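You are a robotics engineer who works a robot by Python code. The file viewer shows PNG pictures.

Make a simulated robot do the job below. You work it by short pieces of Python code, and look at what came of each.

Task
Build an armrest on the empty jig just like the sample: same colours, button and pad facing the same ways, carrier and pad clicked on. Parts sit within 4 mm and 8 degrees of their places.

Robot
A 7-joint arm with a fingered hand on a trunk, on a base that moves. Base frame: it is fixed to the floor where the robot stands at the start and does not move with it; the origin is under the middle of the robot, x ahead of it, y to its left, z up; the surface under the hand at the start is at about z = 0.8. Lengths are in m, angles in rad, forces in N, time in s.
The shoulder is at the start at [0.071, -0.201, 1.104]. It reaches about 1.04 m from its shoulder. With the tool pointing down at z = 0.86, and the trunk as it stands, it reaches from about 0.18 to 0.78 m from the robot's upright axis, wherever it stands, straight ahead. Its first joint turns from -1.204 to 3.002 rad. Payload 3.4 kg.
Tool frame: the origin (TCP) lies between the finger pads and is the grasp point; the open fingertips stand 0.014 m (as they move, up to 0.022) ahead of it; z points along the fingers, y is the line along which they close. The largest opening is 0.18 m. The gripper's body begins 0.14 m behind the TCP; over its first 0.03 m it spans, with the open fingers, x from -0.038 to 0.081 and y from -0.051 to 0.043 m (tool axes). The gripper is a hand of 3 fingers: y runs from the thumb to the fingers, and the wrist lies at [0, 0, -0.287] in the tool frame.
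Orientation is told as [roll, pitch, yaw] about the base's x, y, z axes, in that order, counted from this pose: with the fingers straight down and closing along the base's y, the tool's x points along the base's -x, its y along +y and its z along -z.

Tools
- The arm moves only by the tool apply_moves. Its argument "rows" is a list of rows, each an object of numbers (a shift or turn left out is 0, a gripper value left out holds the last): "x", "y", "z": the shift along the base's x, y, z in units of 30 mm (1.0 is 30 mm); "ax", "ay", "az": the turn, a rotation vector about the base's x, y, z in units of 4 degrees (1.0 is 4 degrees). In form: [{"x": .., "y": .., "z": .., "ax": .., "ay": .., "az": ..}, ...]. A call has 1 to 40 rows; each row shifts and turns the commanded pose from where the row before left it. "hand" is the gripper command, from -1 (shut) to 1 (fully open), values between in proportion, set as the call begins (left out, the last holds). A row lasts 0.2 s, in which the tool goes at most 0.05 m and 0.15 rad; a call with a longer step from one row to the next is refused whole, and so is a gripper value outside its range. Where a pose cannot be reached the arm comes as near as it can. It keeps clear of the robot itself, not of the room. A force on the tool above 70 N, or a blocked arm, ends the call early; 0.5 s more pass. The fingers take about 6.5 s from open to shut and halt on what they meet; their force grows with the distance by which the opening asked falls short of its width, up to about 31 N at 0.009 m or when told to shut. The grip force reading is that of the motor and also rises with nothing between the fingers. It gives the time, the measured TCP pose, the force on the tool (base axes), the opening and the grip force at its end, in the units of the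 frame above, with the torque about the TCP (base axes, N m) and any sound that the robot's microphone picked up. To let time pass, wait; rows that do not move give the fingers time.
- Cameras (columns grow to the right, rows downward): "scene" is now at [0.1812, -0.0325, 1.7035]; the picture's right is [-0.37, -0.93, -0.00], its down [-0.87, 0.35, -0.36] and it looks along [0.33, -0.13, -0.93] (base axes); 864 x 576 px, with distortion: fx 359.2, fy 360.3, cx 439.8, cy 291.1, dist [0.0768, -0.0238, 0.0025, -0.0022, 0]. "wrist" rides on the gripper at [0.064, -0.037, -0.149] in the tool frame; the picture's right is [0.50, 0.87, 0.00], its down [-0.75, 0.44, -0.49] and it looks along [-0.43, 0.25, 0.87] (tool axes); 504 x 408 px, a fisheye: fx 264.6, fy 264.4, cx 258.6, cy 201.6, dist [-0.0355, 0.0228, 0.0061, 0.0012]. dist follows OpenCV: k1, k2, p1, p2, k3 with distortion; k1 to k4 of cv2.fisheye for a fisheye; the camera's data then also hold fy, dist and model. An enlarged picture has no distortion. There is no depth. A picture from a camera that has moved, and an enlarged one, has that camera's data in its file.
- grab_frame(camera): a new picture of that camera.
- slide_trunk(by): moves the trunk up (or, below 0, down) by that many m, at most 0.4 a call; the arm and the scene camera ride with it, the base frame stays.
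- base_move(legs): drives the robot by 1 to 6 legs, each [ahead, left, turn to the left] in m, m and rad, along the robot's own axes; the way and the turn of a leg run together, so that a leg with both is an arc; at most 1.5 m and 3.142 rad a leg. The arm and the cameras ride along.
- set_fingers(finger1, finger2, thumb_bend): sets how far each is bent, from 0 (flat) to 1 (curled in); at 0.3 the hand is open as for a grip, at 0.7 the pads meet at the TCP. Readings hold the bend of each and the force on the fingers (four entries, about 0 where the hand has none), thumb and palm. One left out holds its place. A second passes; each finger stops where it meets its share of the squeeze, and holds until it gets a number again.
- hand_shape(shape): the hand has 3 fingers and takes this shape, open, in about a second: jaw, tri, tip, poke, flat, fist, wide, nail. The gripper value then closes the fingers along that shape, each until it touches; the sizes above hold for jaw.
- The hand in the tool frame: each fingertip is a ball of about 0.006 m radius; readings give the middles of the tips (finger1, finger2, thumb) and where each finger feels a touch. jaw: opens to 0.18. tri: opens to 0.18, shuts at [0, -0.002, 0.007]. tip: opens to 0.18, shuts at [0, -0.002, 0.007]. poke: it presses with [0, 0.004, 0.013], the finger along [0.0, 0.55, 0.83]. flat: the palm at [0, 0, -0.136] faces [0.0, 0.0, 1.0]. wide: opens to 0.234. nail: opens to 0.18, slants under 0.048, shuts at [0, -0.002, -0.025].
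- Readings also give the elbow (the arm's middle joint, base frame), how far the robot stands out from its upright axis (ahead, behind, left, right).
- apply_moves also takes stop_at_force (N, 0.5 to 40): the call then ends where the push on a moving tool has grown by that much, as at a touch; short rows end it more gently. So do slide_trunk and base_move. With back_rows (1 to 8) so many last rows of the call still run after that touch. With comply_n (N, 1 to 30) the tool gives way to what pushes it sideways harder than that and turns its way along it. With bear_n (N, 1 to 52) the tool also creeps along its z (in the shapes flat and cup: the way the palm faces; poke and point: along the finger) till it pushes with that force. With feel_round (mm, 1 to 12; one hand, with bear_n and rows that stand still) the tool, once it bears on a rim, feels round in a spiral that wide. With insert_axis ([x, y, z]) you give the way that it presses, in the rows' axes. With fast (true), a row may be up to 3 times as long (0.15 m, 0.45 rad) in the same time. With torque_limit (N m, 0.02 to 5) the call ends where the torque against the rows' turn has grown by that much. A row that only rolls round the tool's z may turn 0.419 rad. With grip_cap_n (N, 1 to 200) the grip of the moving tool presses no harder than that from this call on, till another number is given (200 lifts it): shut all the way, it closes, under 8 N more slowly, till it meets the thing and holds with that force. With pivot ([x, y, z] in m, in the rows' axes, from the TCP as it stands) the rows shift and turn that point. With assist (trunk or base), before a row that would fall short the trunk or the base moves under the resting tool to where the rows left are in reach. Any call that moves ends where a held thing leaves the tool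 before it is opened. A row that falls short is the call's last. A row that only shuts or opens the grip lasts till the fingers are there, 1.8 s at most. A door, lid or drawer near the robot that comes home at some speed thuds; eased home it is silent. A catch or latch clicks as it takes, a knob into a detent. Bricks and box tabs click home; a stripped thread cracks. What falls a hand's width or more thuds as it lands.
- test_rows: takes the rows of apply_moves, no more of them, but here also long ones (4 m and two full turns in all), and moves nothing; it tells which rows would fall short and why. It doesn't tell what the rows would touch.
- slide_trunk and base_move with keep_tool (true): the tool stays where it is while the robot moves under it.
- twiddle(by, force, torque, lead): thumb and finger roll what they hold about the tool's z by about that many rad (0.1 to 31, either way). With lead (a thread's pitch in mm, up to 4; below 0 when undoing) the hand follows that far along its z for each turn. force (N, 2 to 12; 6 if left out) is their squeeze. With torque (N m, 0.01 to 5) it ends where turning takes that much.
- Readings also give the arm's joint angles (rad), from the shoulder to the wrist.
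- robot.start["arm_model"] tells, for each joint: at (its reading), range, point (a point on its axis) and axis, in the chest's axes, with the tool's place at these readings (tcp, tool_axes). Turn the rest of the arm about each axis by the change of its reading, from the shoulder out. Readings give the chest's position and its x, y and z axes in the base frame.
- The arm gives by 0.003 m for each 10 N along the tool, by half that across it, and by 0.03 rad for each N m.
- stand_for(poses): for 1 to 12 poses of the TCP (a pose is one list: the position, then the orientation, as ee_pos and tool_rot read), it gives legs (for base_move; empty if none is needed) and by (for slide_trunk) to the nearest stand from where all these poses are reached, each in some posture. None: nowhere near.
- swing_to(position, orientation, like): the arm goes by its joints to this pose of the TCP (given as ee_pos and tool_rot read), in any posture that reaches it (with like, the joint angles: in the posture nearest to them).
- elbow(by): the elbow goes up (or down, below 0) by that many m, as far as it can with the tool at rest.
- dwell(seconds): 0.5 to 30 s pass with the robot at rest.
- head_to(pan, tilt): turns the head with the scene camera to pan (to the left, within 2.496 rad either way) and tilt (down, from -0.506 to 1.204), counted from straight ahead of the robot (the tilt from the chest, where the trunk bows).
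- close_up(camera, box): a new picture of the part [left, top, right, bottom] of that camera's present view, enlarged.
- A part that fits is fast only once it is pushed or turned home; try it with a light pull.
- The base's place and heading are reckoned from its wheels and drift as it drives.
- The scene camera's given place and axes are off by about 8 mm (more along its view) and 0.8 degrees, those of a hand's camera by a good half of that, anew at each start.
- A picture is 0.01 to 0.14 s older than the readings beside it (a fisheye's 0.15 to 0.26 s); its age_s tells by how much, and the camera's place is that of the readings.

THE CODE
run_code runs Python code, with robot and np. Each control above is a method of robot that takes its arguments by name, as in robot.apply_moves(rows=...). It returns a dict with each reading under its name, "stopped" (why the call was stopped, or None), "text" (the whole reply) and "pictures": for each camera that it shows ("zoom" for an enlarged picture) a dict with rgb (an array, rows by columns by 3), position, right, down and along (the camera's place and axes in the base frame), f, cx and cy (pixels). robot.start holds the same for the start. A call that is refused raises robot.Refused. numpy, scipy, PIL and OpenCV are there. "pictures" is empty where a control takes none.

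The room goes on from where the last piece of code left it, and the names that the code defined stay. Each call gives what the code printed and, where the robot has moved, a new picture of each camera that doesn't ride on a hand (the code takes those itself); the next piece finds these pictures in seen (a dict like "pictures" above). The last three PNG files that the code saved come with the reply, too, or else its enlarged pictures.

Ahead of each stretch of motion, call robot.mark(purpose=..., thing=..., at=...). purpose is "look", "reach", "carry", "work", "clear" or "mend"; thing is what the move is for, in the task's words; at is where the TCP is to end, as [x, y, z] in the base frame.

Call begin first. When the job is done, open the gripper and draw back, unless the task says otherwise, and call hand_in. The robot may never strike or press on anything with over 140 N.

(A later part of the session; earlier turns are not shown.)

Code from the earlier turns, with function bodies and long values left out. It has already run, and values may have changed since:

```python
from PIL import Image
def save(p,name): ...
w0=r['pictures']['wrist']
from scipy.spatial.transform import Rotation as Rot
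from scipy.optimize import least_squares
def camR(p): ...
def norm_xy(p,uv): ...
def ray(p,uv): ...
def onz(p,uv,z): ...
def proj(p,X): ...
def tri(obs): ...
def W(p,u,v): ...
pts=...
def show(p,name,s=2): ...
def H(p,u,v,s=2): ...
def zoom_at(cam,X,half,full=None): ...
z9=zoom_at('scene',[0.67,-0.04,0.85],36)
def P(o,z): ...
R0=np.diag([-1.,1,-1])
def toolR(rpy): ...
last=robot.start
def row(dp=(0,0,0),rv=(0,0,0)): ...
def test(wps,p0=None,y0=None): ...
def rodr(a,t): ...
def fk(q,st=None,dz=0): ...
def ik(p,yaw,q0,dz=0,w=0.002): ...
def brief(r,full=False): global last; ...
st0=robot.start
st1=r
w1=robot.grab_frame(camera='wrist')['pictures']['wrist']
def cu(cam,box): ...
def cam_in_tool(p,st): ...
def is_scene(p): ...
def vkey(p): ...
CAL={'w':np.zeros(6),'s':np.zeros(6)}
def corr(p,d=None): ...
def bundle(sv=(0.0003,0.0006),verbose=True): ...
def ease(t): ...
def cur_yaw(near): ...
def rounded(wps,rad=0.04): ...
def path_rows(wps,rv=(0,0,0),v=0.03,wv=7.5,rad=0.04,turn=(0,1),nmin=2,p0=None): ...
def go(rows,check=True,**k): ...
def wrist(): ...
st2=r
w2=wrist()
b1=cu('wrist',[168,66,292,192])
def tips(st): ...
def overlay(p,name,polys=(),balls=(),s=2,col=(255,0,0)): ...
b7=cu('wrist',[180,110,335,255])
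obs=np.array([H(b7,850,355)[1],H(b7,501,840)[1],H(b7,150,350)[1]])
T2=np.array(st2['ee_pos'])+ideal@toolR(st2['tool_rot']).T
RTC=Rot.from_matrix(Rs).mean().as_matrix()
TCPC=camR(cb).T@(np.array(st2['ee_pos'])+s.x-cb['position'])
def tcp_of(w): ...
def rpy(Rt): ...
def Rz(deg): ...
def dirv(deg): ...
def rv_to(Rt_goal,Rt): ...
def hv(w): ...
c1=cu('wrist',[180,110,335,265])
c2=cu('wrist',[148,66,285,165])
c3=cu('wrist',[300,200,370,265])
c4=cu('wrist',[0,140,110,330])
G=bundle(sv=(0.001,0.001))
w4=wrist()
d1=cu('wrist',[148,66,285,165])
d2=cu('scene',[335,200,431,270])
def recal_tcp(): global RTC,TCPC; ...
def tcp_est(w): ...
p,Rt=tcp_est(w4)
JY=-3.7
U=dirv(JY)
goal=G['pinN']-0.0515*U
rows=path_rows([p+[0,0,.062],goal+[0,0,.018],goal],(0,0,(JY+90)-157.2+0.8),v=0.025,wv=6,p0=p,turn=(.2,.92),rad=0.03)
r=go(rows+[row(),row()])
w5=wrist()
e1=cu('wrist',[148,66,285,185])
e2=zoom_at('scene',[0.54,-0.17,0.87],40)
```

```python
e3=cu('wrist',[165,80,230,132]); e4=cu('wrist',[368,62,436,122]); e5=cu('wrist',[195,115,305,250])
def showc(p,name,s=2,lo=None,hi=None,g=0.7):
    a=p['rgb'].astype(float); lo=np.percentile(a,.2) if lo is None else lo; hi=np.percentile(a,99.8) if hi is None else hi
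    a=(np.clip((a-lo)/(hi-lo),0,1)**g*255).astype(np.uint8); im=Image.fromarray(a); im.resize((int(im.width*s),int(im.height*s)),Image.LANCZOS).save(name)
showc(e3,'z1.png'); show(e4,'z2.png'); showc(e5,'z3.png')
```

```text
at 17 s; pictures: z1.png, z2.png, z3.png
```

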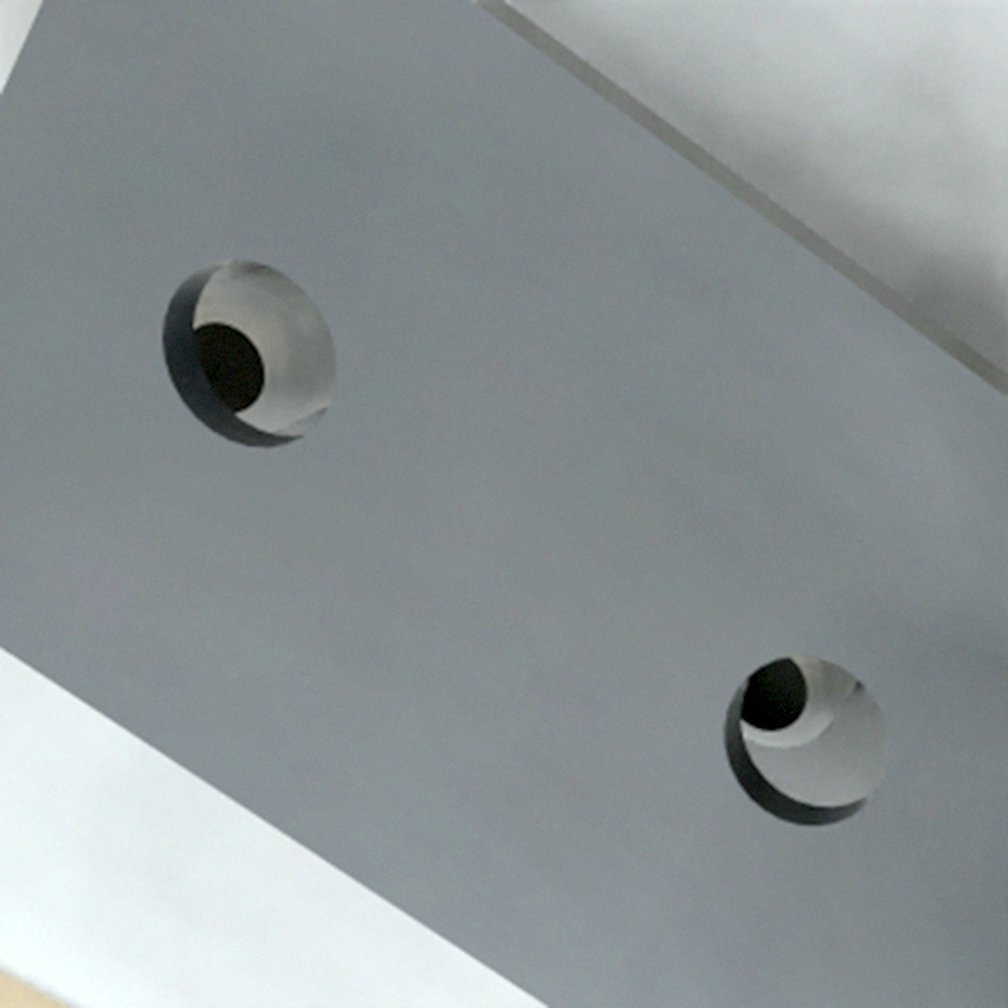

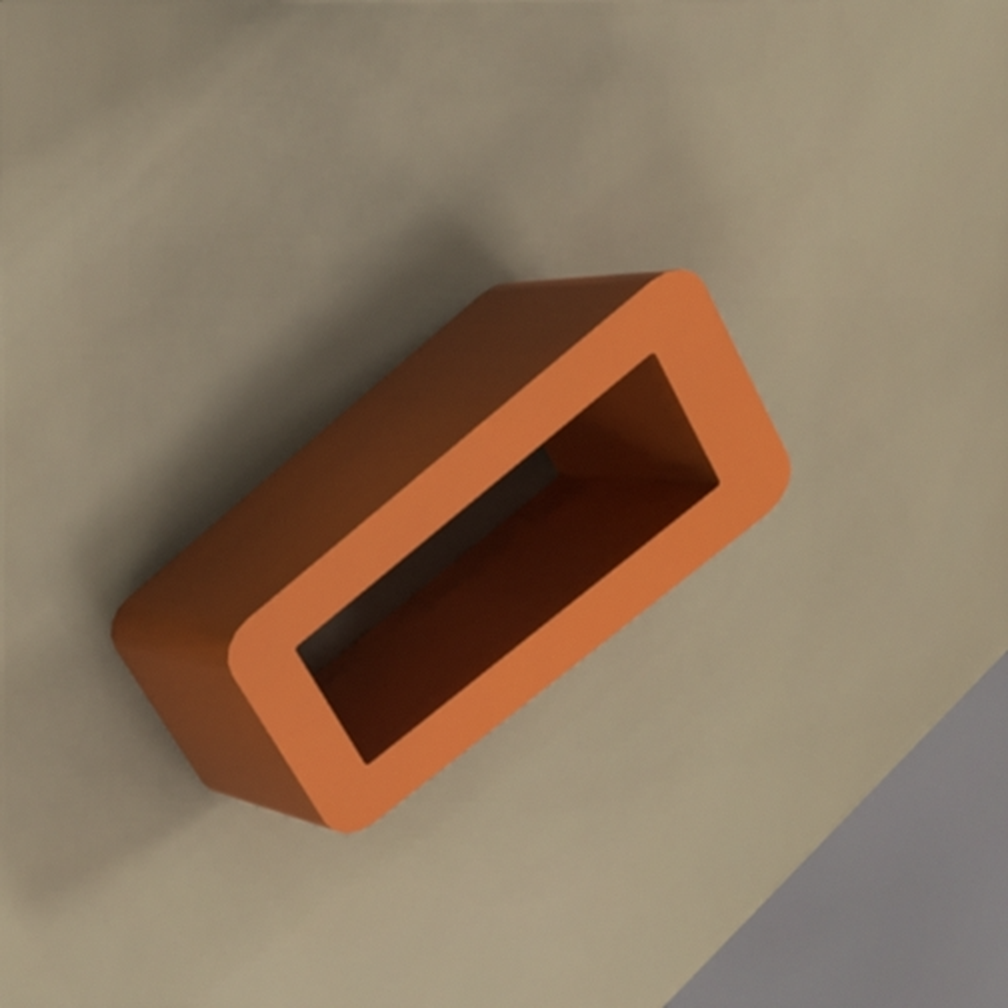

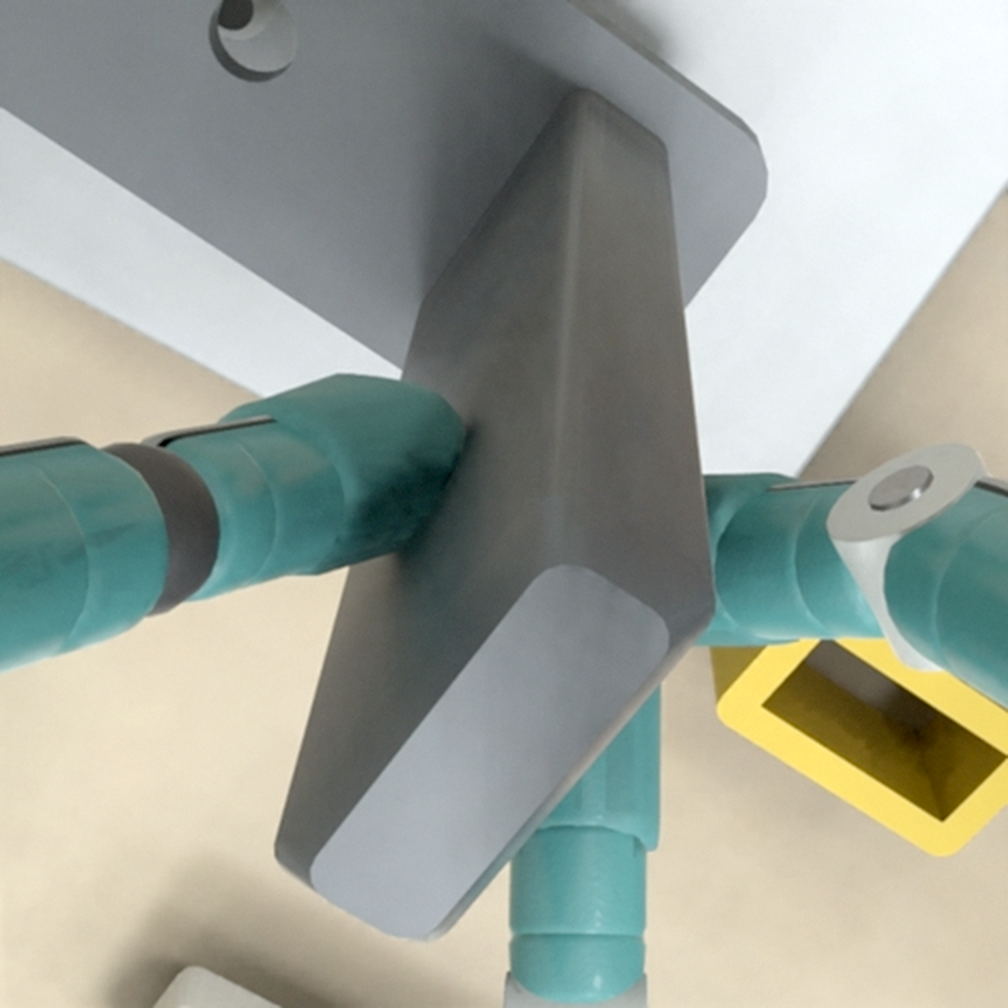

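```python
import inspect
VC={}
def corr(p,d=None):
    if p.get('corr'): return p
    if d is None: d=CAL['s' if is_scene(p) else 'w']+VC.get(vkey(p),0)
    R=camR(p); R2=R@Rot.from_rotvec(d[3:]).as_matrix(); q=dict(p)
    q['position']=np.array(p['position'])+R@d[:3]; q['right'],q['down'],q['along']=R2.T; q['corr']=True; return q
def bundle(sv=(0.001,0.001),verbose=True):
    names=[n for n in pts if len(pts[n])>1]; views=sorted({vkey(p) for n in names for p,_ in pts[n]})
    X0=np.array([tri([(corr(p),uv) for p,uv in pts[n]])[0] for n in names]); O=[]
    for i,n in enumerate(names):
        for p,uv in pts[n]:
            xy=norm_xy(p,uv)[0]; d=np.r_[xy,1]; d/=np.linalg.norm(d)
            s=0.00025 if n[0] in 'yoph' and n!='post' else 0.0007
            O.append((i,views.index(vkey(p)),is_scene(p),camR(p),np.array(p['position']),d,s))
    I,Vi,S,RR,C,D,SG=[np.array([o[k] for o in O]) for k in range(7)]
    nv=len(views)
    def res(x,raw=False):
        dv=x[12:12+6*nv].reshape(-1,6); X=x[12+6*nv:].reshape(-1,3)
        d=np.where(S[:,None],x[6:12],x[:6])+dv[Vi]
        o=C+np.einsum('nij,nj->ni',RR,d[:,:3]); dd=np.einsum('nij,nj->ni',RR,Rot.from_rotvec(d[:,3:]).apply(D))
        e=np.cross(X[I]-o,dd)
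        if raw: return np.linalg.norm(e,axis=1)
        return np.r_[(e/SG[:,None]).ravel(),x[:3]/.003,x[3:6]/.005,x[6:9]/.006,x[9:12]/.009,(dv[:,:3]/sv[0]).ravel(),(dv[:,3:]/sv[1]).ravel()]
    s=least_squares(res,np.r_[CAL['w'],CAL['s'],np.zeros(6*nv),X0.ravel()],x_scale=1e-3)
    CAL['w']=s.x[:6];CAL['s']=s.x[6:12]; X=s.x[12+6*nv:].reshape(-1,3); e=res(s.x,True)
    for k,v in zip(views,s.x[12:12+6*nv].reshape(-1,6)): VC[k]=v
    print('cost',s.cost,'w',CAL['w']*1000,'s',CAL['s']*1000)
    if verbose:
        for i,n in enumerate(names): print(n,X[i],np.round(e[I==i]*1000,1))
    recal_tcp()
    return dict(zip(names,X))
pts['pinF'].append(H(e3,223,367)); pts['pinN'].append(H(e3,770,692))
pts['o1'].append(H(e4,295,649)); pts['o2'].append(H(e4,655,352)); pts['o3'].append(H(e4,720,484)); pts['o4'].append(H(e4,366,765))
pts['y1'].append(H(e5,761,707)); pts['y4'].append(H(e5,943,821))
pts['jFR'].append(H(w5,360,67)); pts['jNR'].append(H(w5,661,239)); pts['jFL'].append(H(w5,276,251))
e6=cu('scene',[405,240,540,350])
G=bundle(); show(e6,'z1.png',1.5)
```

```text
cost 46.097175741996146 w [ 1.0326 -4.1025 -4.7812 -8.2389 -0.608  -3.2507] s [ 3.6733  0.55    8.7453 -2.3079 -6.1389 -8.5115]
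jFL [ 0.628  -0.1168  0.8076] [0.5 0.7 0.4 0.5 0.3 0.5]
jFR [ 0.62   -0.2362  0.8076] [0.1 0.8 0.2 1.1]
jNR [ 0.4265 -0.2237  0.8082] [0.8 1.  0.6 0.4 0.8]
jNL [ 0.4349 -0.1045  0.8091] [0.6 0.9 0.4 0.5]
pinF [ 0.5881 -0.1742  0.8304] [0.3 0.5 0.  0.1 0.2 0.1]
pinN [ 0.5447 -0.1714  0.8305] [0.3 0.2 0.2 0.  0.1 0.2]
holeF [0.6924 0.0152 0.8056] [0.  0.1 0.1 0.2]
post [ 0.6577 -0.0665  0.9364] [0.8 0.6 0.3]
y1 [ 0.4215 -0.1048  0.8277] [0.1 0.3 0.3 0.1]
y2 [ 0.4186 -0.1217  0.8286] [0.5 0.5 0.4]
y3 [ 0.3779 -0.1148  0.8279] [0.  0.3 0.3]
y4 [ 0.3807 -0.0981  0.8271] [0.2 0.2 0.3 0.4]
o1 [ 0.3849 -0.2841  0.8277] [0.1 0.1 0.1 0.1]
o2 [ 0.3714 -0.3234  0.8278] [0.4 0.3 0.2 0.1]
o3 [ 0.3554 -0.3176  0.828 ] [0.1 0.1 0.1 0. ]
o4 [ 0.3689 -0.2784  0.8279] [0.6 0.3 0.2 0.2]
slv [ 0.432  -0.3656  0.9129] [0.9 0.2 1. ]
cFR [0.4849 0.0064 0.8235] [0.2 0.5 0.4]
cFL [0.4908 0.0479 0.8235] [0.3 0.2 0.4]
cNR [0.3461 0.0268 0.822 ] [0.5 0.5]
holeN [ 0.6755 -0.0246  0.8055] [0.  0.1 0.1]
at 17 s; pictures: z1.png
```

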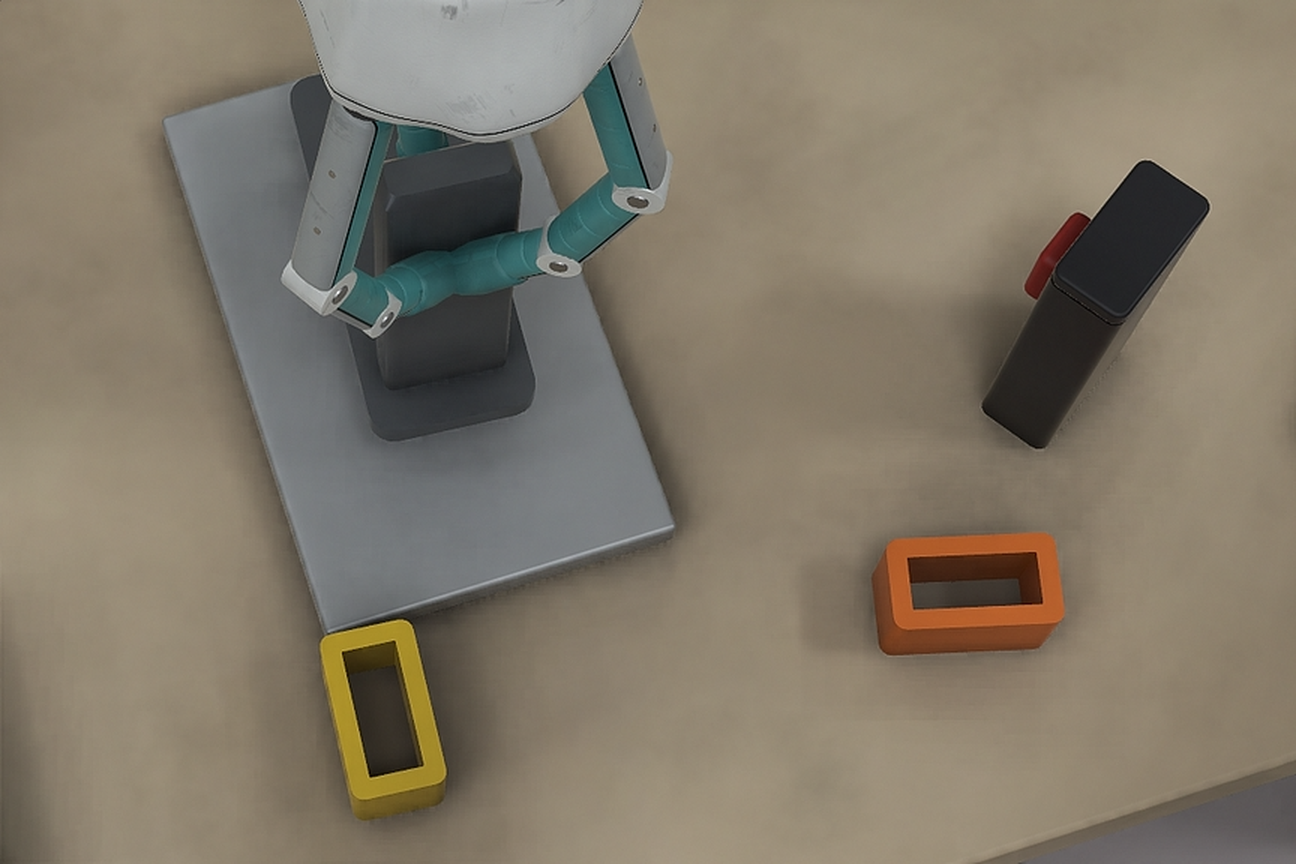

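```python
for n,uv in dict(y1=(341.5,652.5),y2=(394,641),y3=(424,766),y4=(370,778),o1=(906.5,557),o2=(1038,552),o3=(1043,604.5),o4=(912,609.5),jFL=(163,120),jNR=(676,525)).items(): pts[n].append(H(e6,*uv,1.5))
G=bundle(verbose=False); print(G['pinF'],G['pinN'])
from scipy.ndimage import map_coordinates, gaussian_filter1d
def poseR(x): return Rot.from_euler('xyz',x[3:6]).as_matrix()
def tf(x,Pm): return np.array(Pm,float).reshape(-1,3)@poseR(x).T+x[:3]
def snap(p,uv,n,k=4):
    # strongest colour edge along normal n near uv
    img=p['rgb'].astype(float); t=np.array([-n[1],n[0]]); s=np.arange(-k-2,k+2.01,.25)
    Q=uv+s[:,None,None]*n+np.arange(-3,4)[None,:,None]*t
    pr=np.stack([map_coordinates(img[...,c],[Q[...,1],Q[...,0]],order=1,mode='nearest').mean(1) for c in range(3)],1)
    g=np.linalg.norm(gaussian_filter1d(pr,2.5,axis=0,order=1),axis=1)*4; g[np.abs(s)>k]=0; i=g.argmax()
    return uv+s[i]*n,g[i]
def edge(p,a,b,s=2,k=2.5,m=10):
    a=(np.array(a,float)+.5)/s-.5; b=(np.array(b,float)+.5)/s-.5; t=(b-a)/np.linalg.norm(b-a); n=np.array([-t[1],t[0]])
    if k==0: return [(p,a),(p,b)]
    ts=np.linspace(0,1,m); o=np.array([(snap(p,a+(b-a)*u,n,k)[0]-a)@n for u in ts])
    f=least_squares(lambda c:c[0]+c[1]*ts-o,[np.median(o),0],loss='cauchy',f_scale=.3).x
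    return [(p,a+n*f[0]),(p,b+n*(f[0]+f[1]))]
def rays(ob): return [ray(corr(p),uv) for p,uv in ob]
def d_line(rr,A,Dv):
    out=[]
    for o,d in rr:
        n=np.cross(d,Dv); n/=np.linalg.norm(n); out.append((A-o)@n/np.linalg.norm(A-o)**.5*.5)
    return out
def d_pt(rr,A): 
    o,d=rr[0]; return list(np.cross(A-o,d)/np.linalg.norm(A-o)**.5*.5)
EX,EY,EZ=np.eye(3)
def br_model(m):
    hw,xe,xb,xN,xF,tx,ty,tz=m
    return dict(L=([0,hw,.008],EX),R=([0,-hw,.008],EX),E=([xe,0,.008],EY),B=([xb,0,.008],EY),Bb=([xb,0,0],EY),Lb=([0,hw,0],EX),N=([xN,0,.008],None),F=([xF,0,.008],None),
      tF=([tx,0,tz],EY),tB=([-tx,0,tz],EY),tL=([0,ty,tz],EX),tR=([0,-ty,tz],EX),pB=([-.008,0,.008],EY),pL=([0,.02,.008],EX))
def resid(x,model,ob):
    R=poseR(x); out=[]
    for k,rr in ob:
        A,Dv=model[k]; A=R@np.array(A,float)+x[:3]
        out+= d_pt(rr,A) if Dv is None else d_line(rr,A,R@Dv)
    return np.array(out)
obA=[('N',[H(b1,499.5,414.5)]),('F',[H(b1,261,278.5)]),('N',[H(c2,521.5,583)]),('F',[H(c2,243.5,424)]),('N',[H(z9,608.5,504.5,1.5)]),('F',[H(z9,420.5,500,1.5)]),
('L',edge(b1,(150,400),(610,650))),('R',edge(b1,(270,79),(850,426))),('E',edge(b1,(183,105),(108,320))),('B',edge(b1,(895,520),(852,590))),
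('tF',edge(b1,(745,720),(630,910))),('tB',edge(b1,(832,762),(715,955))),('tR',edge(b1,(792,699),(824,715))),('tL',edge(b1,(640,957),(672,973))),
('L',edge(c2,(120,562),(650,847))),('E',edge(c2,(143,230),(68,465))),('B',edge(c2,(968,715),(918,792))),
('R',edge(z9,(400,394),(700,401),1.5)),('L',edge(z9,(370,606),(860,617),1.5)),('E',edge(z9,(342,430),(325,565),1.5)),('B',edge(z9,(908,445),(899,585),1.5)),('tL',edge(z9,(693,283),(725,284),1.5,0)),('tB',edge(z9,(750,150),(739,270),1.5))]
obB=[('N',[H(e3,806,741)]),('F',[H(e3,249.5,353.5)]),('L',edge(e1,(140,458),(660,800))),('E',edge(e1,(196,122),(96,345))),('B',edge(e1,(980,688),(932,748))),('R',edge(e3,(490,13),(995,388))),
('tF',edge(e5,(520,595),(328,842))),('tB',edge(e5,(655,665),(475,895))),('tR',edge(e5,(600,576),(648,607))),('tL',edge(e5,(330,900),(380,929))),
('L',edge(e2,(590,590),(615,690),1.5)),('L',edge(e2,(511,285),(530,360),1.5)),('R',edge(e2,(815,545),(838,635),1.5)),('Bb',edge(e2,(665,733),(815,701),1.5)),('pB',edge(e2,(655,662),(795,631),1.5))]
rA=[(k,rays(o)) for k,o in obA]; rB=[(k,rays(o)) for k,o in obB]
def f(x):
    m=br_model(x[10:]); return np.r_[resid(np.r_[x[:3],0,0,x[3]],m,rA),resid(x[4:10],m,rB)]
s=least_squares(f,np.r_[.657,-.066,.7975,1.17,.499,-.168,.842,0,0,-.05,.0275,.11,-.0225,.046,.0895,.006,.018,.139],loss='soft_l1',f_scale=.0003,x_scale=1e-3)
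print(s.x[:4],np.degrees(s.x[3])); xB=s.x[4:10]; print(xB[:3],np.degrees(xB[3:])); BM=s.x[10:]; print(BM); print(np.round(s.fun*1000,1))
hb=tf(xB,[[BM[3],0,0],[BM[4],0,0]]); print(hb-[G['pinN'],G['pinF']])
print(tcp_of(w5)[0],rpy(tcp_of(w5)[1]))
for a,b in [('pinF','pinN'),('jFL','jNL'),('jFR','jNR')]: print(np.degrees(np.arctan2(*(G[a]-G[b])[1::-1])))
```

```text
cost 52.45275370840562 w [ 1.0149 -4.0317 -4.8483 -8.2081 -0.5231 -3.164 ] s [ 3.9486  0.4159  9.1876 -2.4498 -6.3884 -8.6753]
[ 0.588  -0.1742  0.8305] [ 0.5447 -0.1714  0.8306]
[ 0.6578 -0.0661  0.7975  1.1691] 66.98434412542262
[ 0.495  -0.1675  0.8426] [-0.0318  1.1655 -8.1782]
[ 0.0272  0.1086 -0.0223  0.0452  0.0884  0.0057  0.0178  0.1409]
[ 0.   0.1 -0.   0.   0.1  0.  -0.  -0.1 -0.  -0.1 -0.1 -0.  -0.  -0.  -0.   0.  -0.1  0.   0.1  0.1  0.1  0.2 -0.   0.  -0.  -0.1  0.1  0.1 -0.3 -0.2 -0.1
 -0.1  0.2  0.1 -0.1 -0.   0.   0.1 -0.  -0.2 -0.1 -0.  -0.1 -0.  -0.1 -0.1  0.6  0.6 -0.1 -0.1  0.2  0.2 -0.1  0.   0.  -0.1 -0.  -0.  -0.1  0.  -0.   0.
  0.1  0.1 -0.1 -0.  -0.1 -0.1 -0.1  1.   0.1  0.1 -0.1 -0.1  0.  -0.   0.3  0.2  0.1  0.  -0.1 -0.2 -0.  -0. ]
[[-0.005  -0.0026  0.0111]
 [-0.0056 -0.0058  0.0104]]
[ 0.4924 -0.1687  0.9492] [ 0.2158  0.047  86.9669]
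-3.7907133914571878
-3.6369693627981126
-3.6831560903502556
at 17 s; pictures: none, as the robot has not moved
```

```python
def move_obj(x,Pm,Pgoal,Rgoal,tcp):
    dR=Rgoal@poseR(x).T; Pn=tf(x,Pm)[0]
    return Pgoal+dR@(tcp-Pn)-tcp, np.degrees(Rot.from_matrix(dR).as_rotvec())
mid=[(BM[3]+BM[4])/2,0,0]; pinM=(G['pinN']+G['pinF'])/2
dp,rv=move_obj(xB,mid,pinM+[0,0,.003],Rz(JY),tcp_of(w5)[0]); print(dp,rv)
rows=[row(dp*[a,a,b],rv*a) for a,b in [(.3,.2),(.4,.3),(.25,.3),(.05,.2)]]
r=go(rows); print(r['fingertips'])
w6=wrist(); f1=cu('wrist',[148,66,285,185]); show(f1,'z1.png'); f2=zoom_at('scene',[0.54,-0.17,0.87],40); show(f2,'z2.png',1.5); f3=cu('wrist',[165,80,230,132]); showc(f3,'z3.png')
```

```text
[ 0.0027 -0.0011 -0.0092] [-0.089  -1.1628  4.4777]
t 18.5 pos [ 0.496  -0.1679  0.9404] rpy [-0.97  0.4  91.56] F [-0.3, 0.6, -5.5] T [0.02, 0.16, -0.02] w 0.0157 gf 30.9 stopped None
    touch : [None, None, [-0.0004, -0.0137, 0.0059]]
    joints allow a turn about the tool's z of : [2.094, -4.014]
[[-0.0002, 0.0069, 0.0063], [-0.0061, 0.0058, 0.0049], [0.0, -0.0173, 0.0053]]
at 19 s; pictures: scene, z1.png, z2.png, z3.png
```

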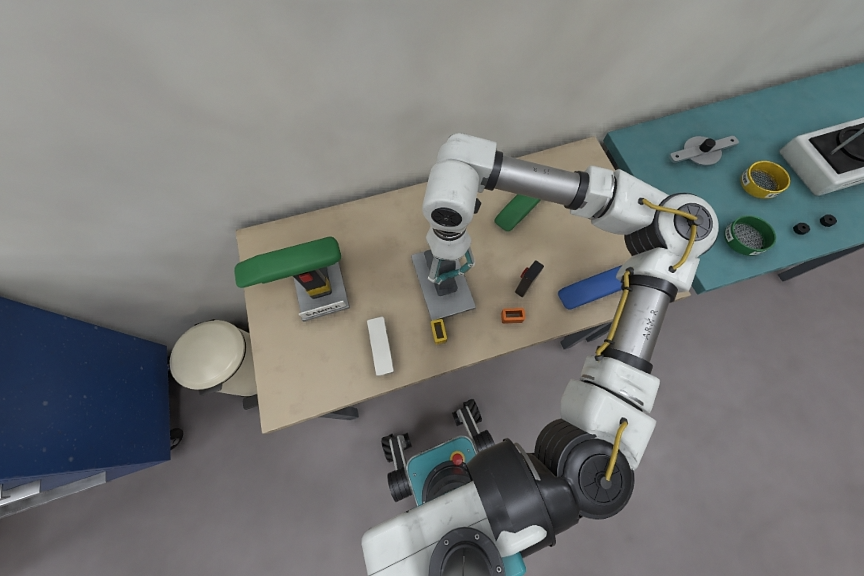

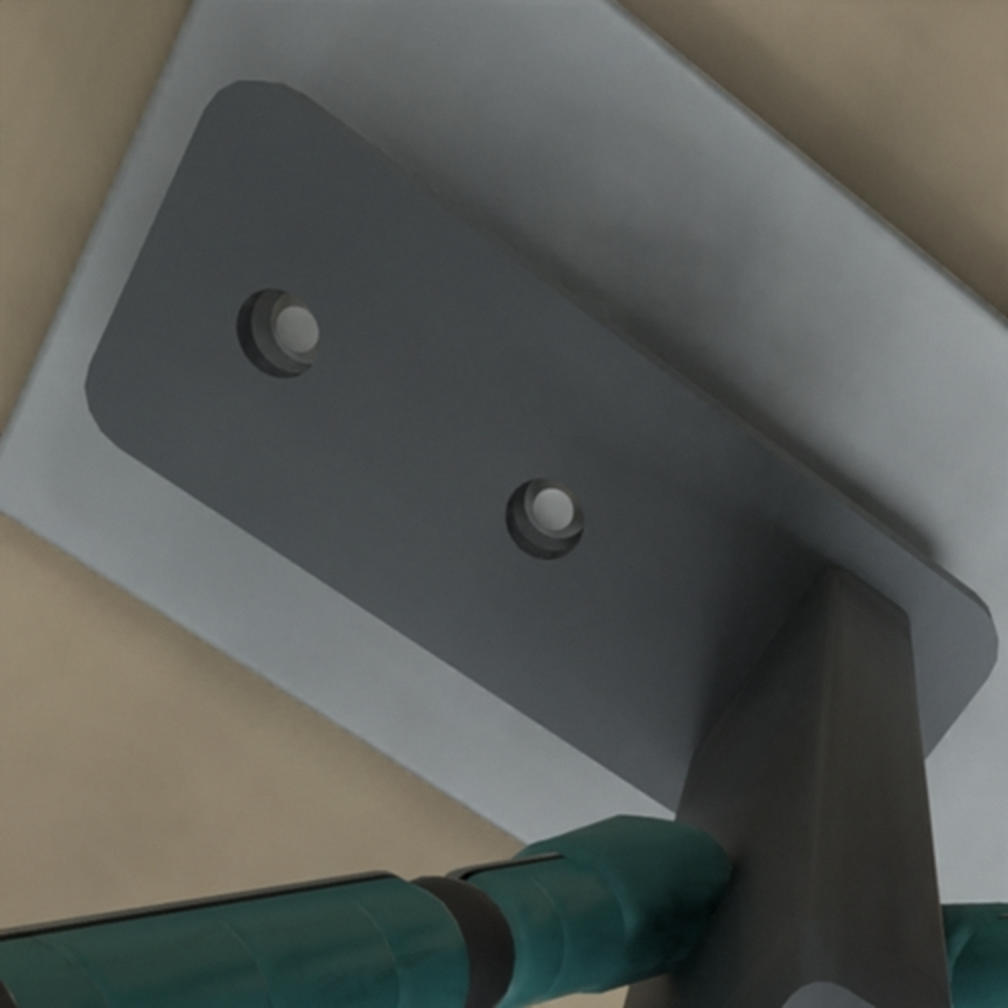

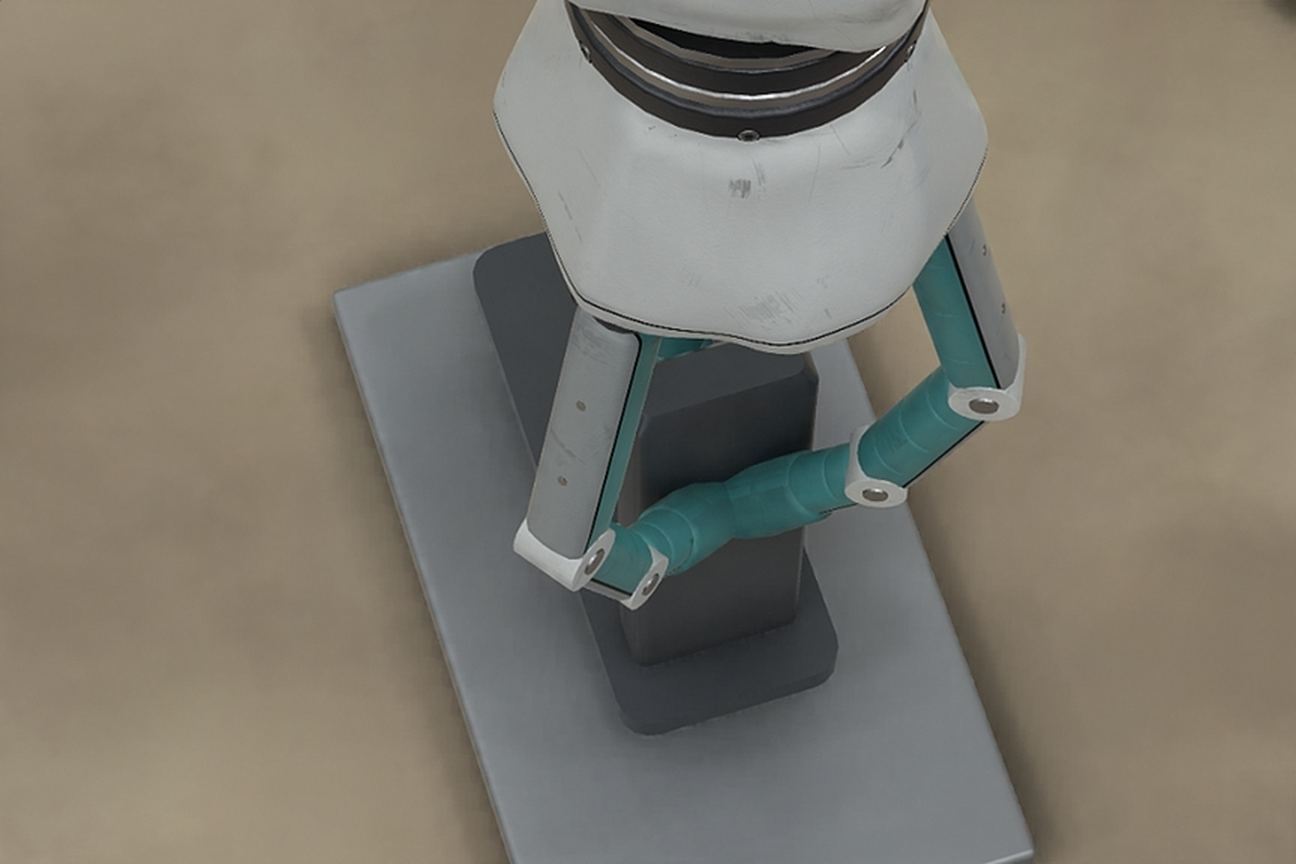

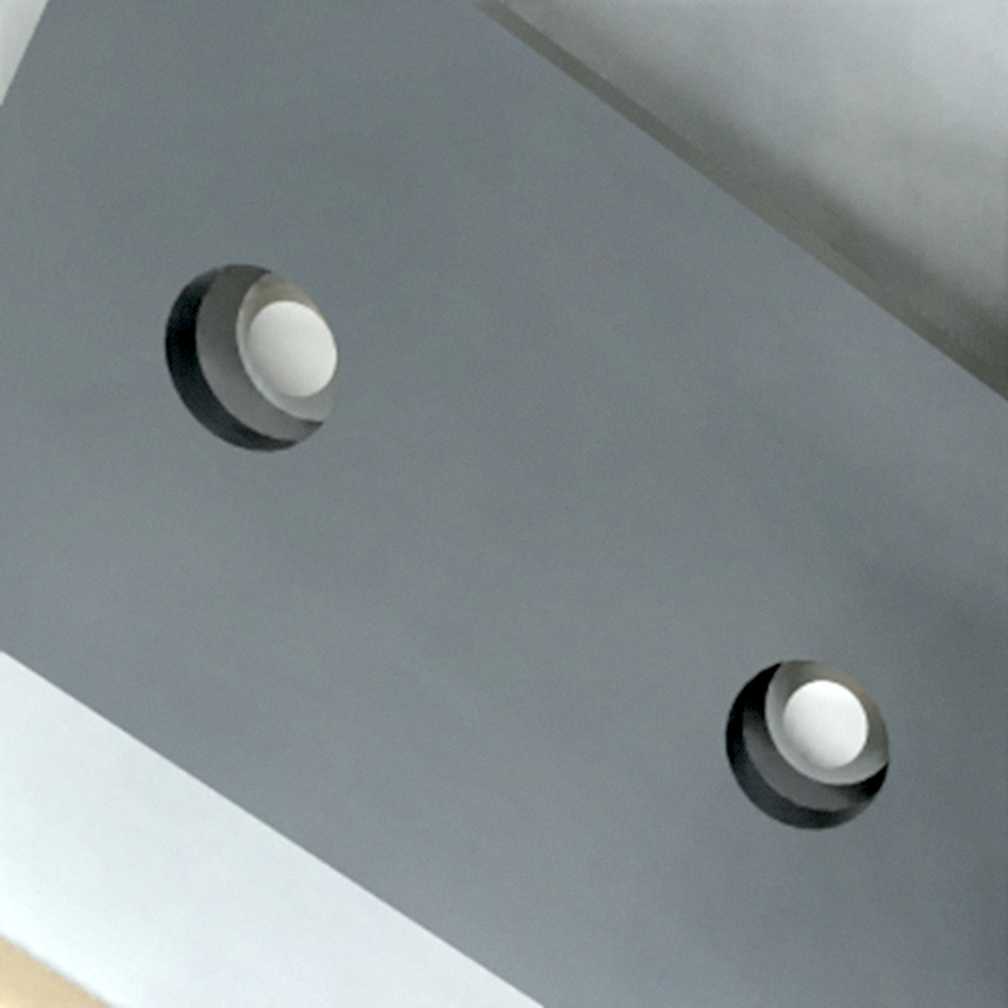

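```python
cf=corr(f3)
eF=P(H(cf,292.5,349),.8305)-P(H(cf,251.5,357.5),.8415); eN=P(H(cf,825.5,723.5),.8305)-P(H(cf,807.5,744.5),.8415); print(eF,eN)
e=(eF+eN)/2; e[2]=0
assert np.linalg.norm(e)<0.002
rows=[row(e+[0,0,-.002])]+[row([0,0,-.004])]*5+[row([0,0,-.002])]*4
r=go(rows,stop_at_force=8); print(r['text'])
w7=wrist(); g1=cu('wrist',[148,66,285,185]); show(g1,'z1.png'); g2=zoom_at('scene',[0.54,-0.17,0.87],40); show(g2,'z2.png',1.5)
```

```text
[ 0.0002  0.0007 -0.011 ] [ 0.0001  0.0008 -0.011 ]
t 21.2 pos [ 0.4955 -0.1684  0.9168] rpy [-0.97  0.4  91.56] F [-1.0, 0.4, -4.0] T [-0.01, 0.11, 0.0] w 0.0157 gf 31.5 stopped stopped in row 10: the force on the tool changed by as much as was asked; the commanded pose now lies on the row's line, as far along as the tool got
    touch : [None, None, [-0.0003, -0.0128, 0.0056]]
    joints allow a turn about the tool's z of : [2.094, -4.014]
    stopped in row 10 : the force on the tool changed by as much as was asked; the commanded pose now lies on the row's line, as far along as the tool got
time: 21.2
ee_pos: [0.4955, -0.1684, 0.9168]
tool_rot: [-0.017, 0.007, 1.598]
wrist_force: [-1.0, 0.4, -4.0]
torque: [-0.01, 0.11, 0.0]
gripper_width: 0.0157
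gripper_force: 31.5
shape: jaw
bend: [0.71, 0.7, 0.65]
finger forces: [0.1, 0.0, 0.0, 0.0, 31.8, 0.0]
fingertips: [[-0.0002, 0.0069, 0.0063], [-0.0061, 0.0058, 0.0049], [0.0, -0.0173, 0.0053]]
touch: [-, -, [-0.0003, -0.0128, 0.0056]]
joint angles: [1.984, 0.89, -1.604, 1.904, -1.401, 1.665, 0.991]
elbow: [0.3329, -0.4797, 1.1655]
joints allow a turn about the tool's z of: [2.094, -4.014]
trunk travel left (down, up): [-0.214, 0.328]
robot x, y, heading: [0.0028, 0.0012, -0.001]
stands out: [0.597, 0.255, 0.237, 0.557]
chest position: [0.0551, -0.0057, 1.1077]
chest axes: [[0.9845, 0.0008, -0.1752], [0.0, 1.0, 0.0048], [0.1752, -0.0047, 0.9845]]
head pan, tilt: [-0.382, 1.201]
stopped in row 10: the force on the tool changed by as much as was asked; the commanded pose now lies on the row's line, as far along as the tool got
at 21 s; pictures: scene, z1.png, z2.png
```

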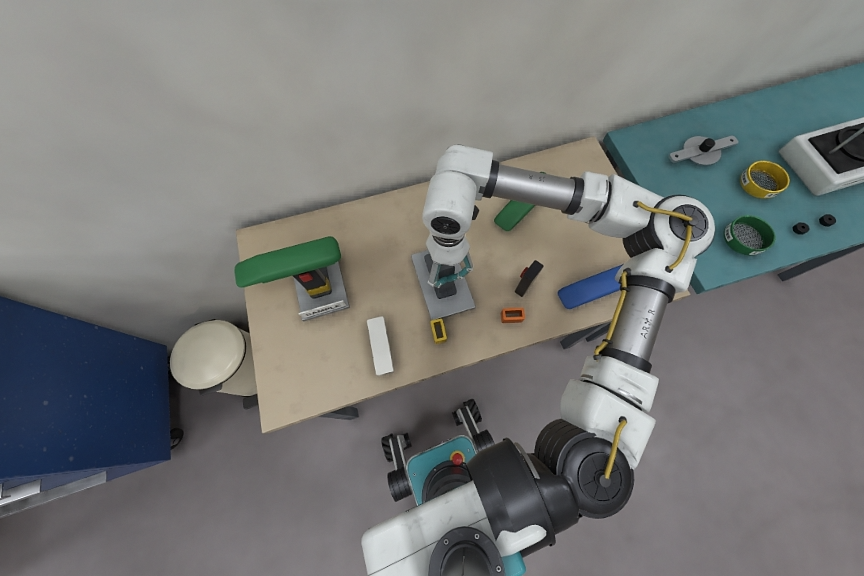

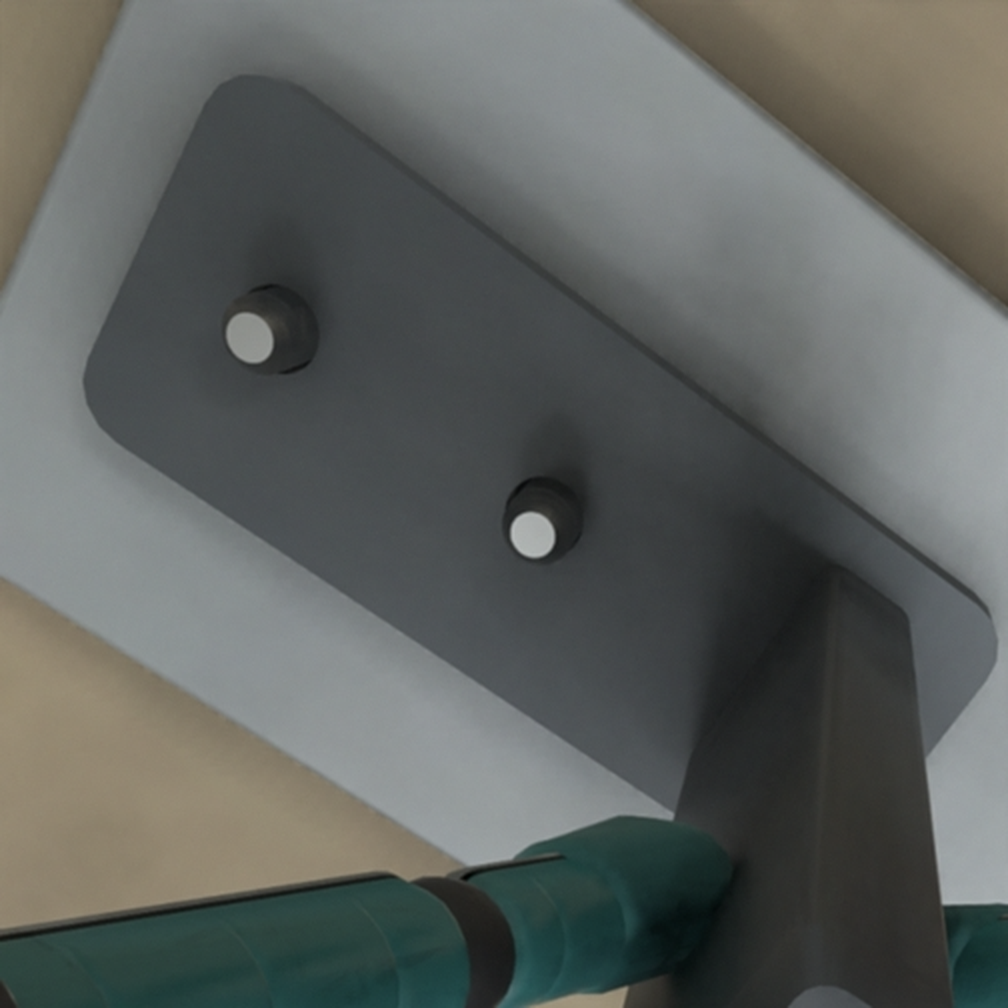

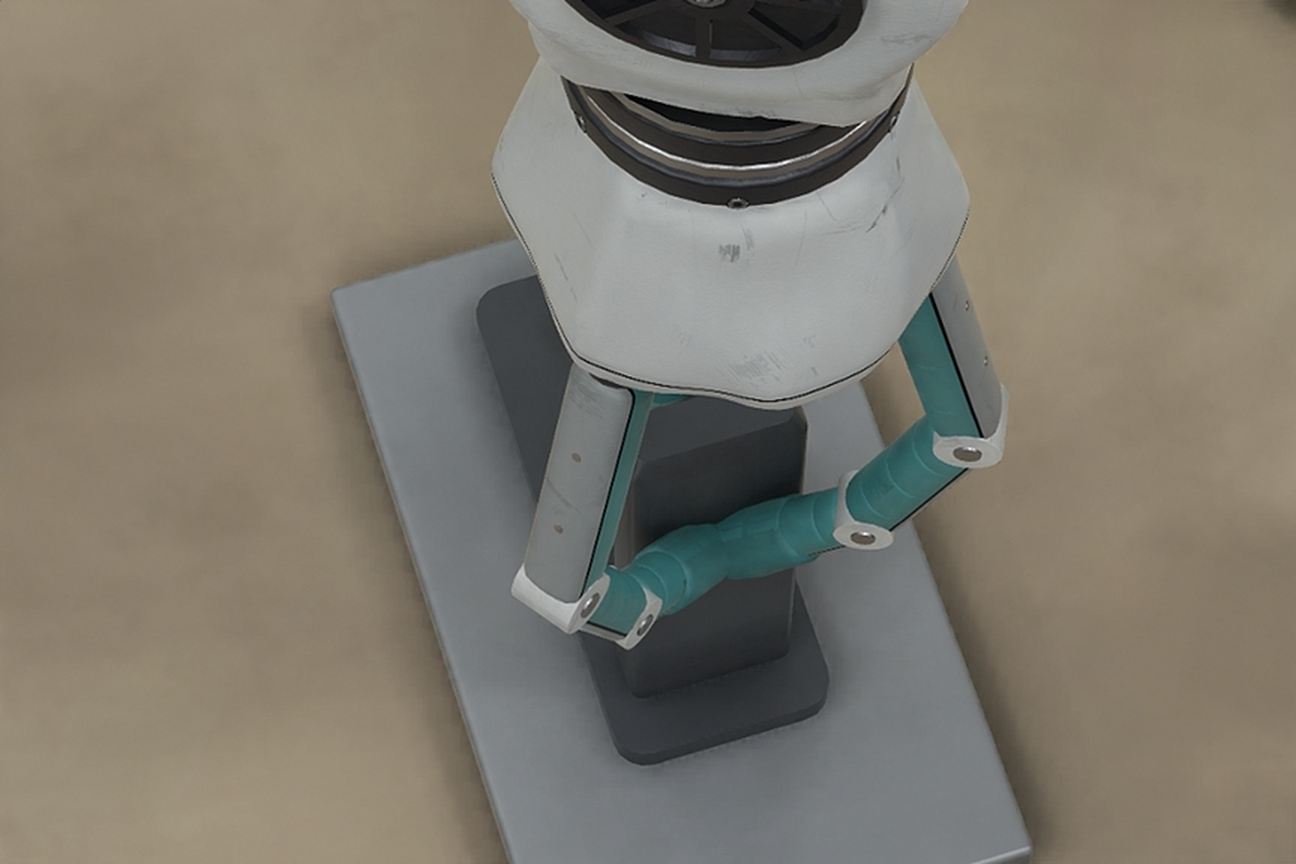

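```python
yc=np.mean([G[k] for k in ('y1','y2','y3','y4')],0); d=G['y1']+G['y2']-G['y3']-G['y4']; ya=np.degrees(np.arctan2(d[1],d[0])); print(yc,ya)
p,Rt=tcp_est(w7)
robot.mark(purpose='clear',thing='bracket',at=(p+[0,0,.07]).tolist())
r=robot.apply_moves(rows=[row()],hand=hv(0.064)); brief(r); print(r['fingertips'])
assert r['gripper_width']>0.045
goal=yc-0.0086*dirv(ya); goal[2]=0.8265
robot.mark(purpose='reach',thing='yellow collar',at=goal.tolist())
hov=goal+[0,0,.04]
rows=path_rows([[p[0],p[1],.992],[hov[0],hov[1],.985],hov],rv_to(Rz(ya+90)@R0,Rt),v=0.028,p0=p,turn=(.2,.8),rad=0.03); print(len(rows))
r=go(rows); print(r['fingertips'])
w8=wrist(); show(w8,'w.png'); h1=zoom_at('wrist',yc,52,w8); show(h1,'z1.png'); h2=cu('scene',[405,240,540,350]); show(h2,'z2.png',1.5)
```

```text
[ 0.3997 -0.1099  0.828 ] -9.058055208407797
t 23.4 pos [ 0.4954 -0.1683  0.9164] rpy [-1.38  0.46 91.56] F [-0.7, 0.9, 0.9] T [0.01, -0.02, -0.03] w 0.0641 gf 0.2 stopped None
    mean force : [0.19, -0.3, -0.28]
    joints allow a turn about the tool's z of : [2.094, -4.014]
[[0.0332, 0.0184, 0.0075], [-0.0333, 0.0189, 0.007], [0.0004, -0.0396, 0.0069]]
14
t 26.7 pos [ 0.3913 -0.1089  0.8661] rpy [-0.06 -0.06 81.07] F [0.5, 0.0, 0.1] T [-0.01, 0.0, -0.03] w 0.0641 gf 0.1 stopped None
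    joints allow a turn about the tool's z of : [1.396, -4.538]
[[0.0332, 0.0184, 0.0075], [-0.0333, 0.0189, 0.007], [0.0004, -0.0396, 0.0069]]
at 27 s; pictures: scene, w.png, z1.png, z2.png
```

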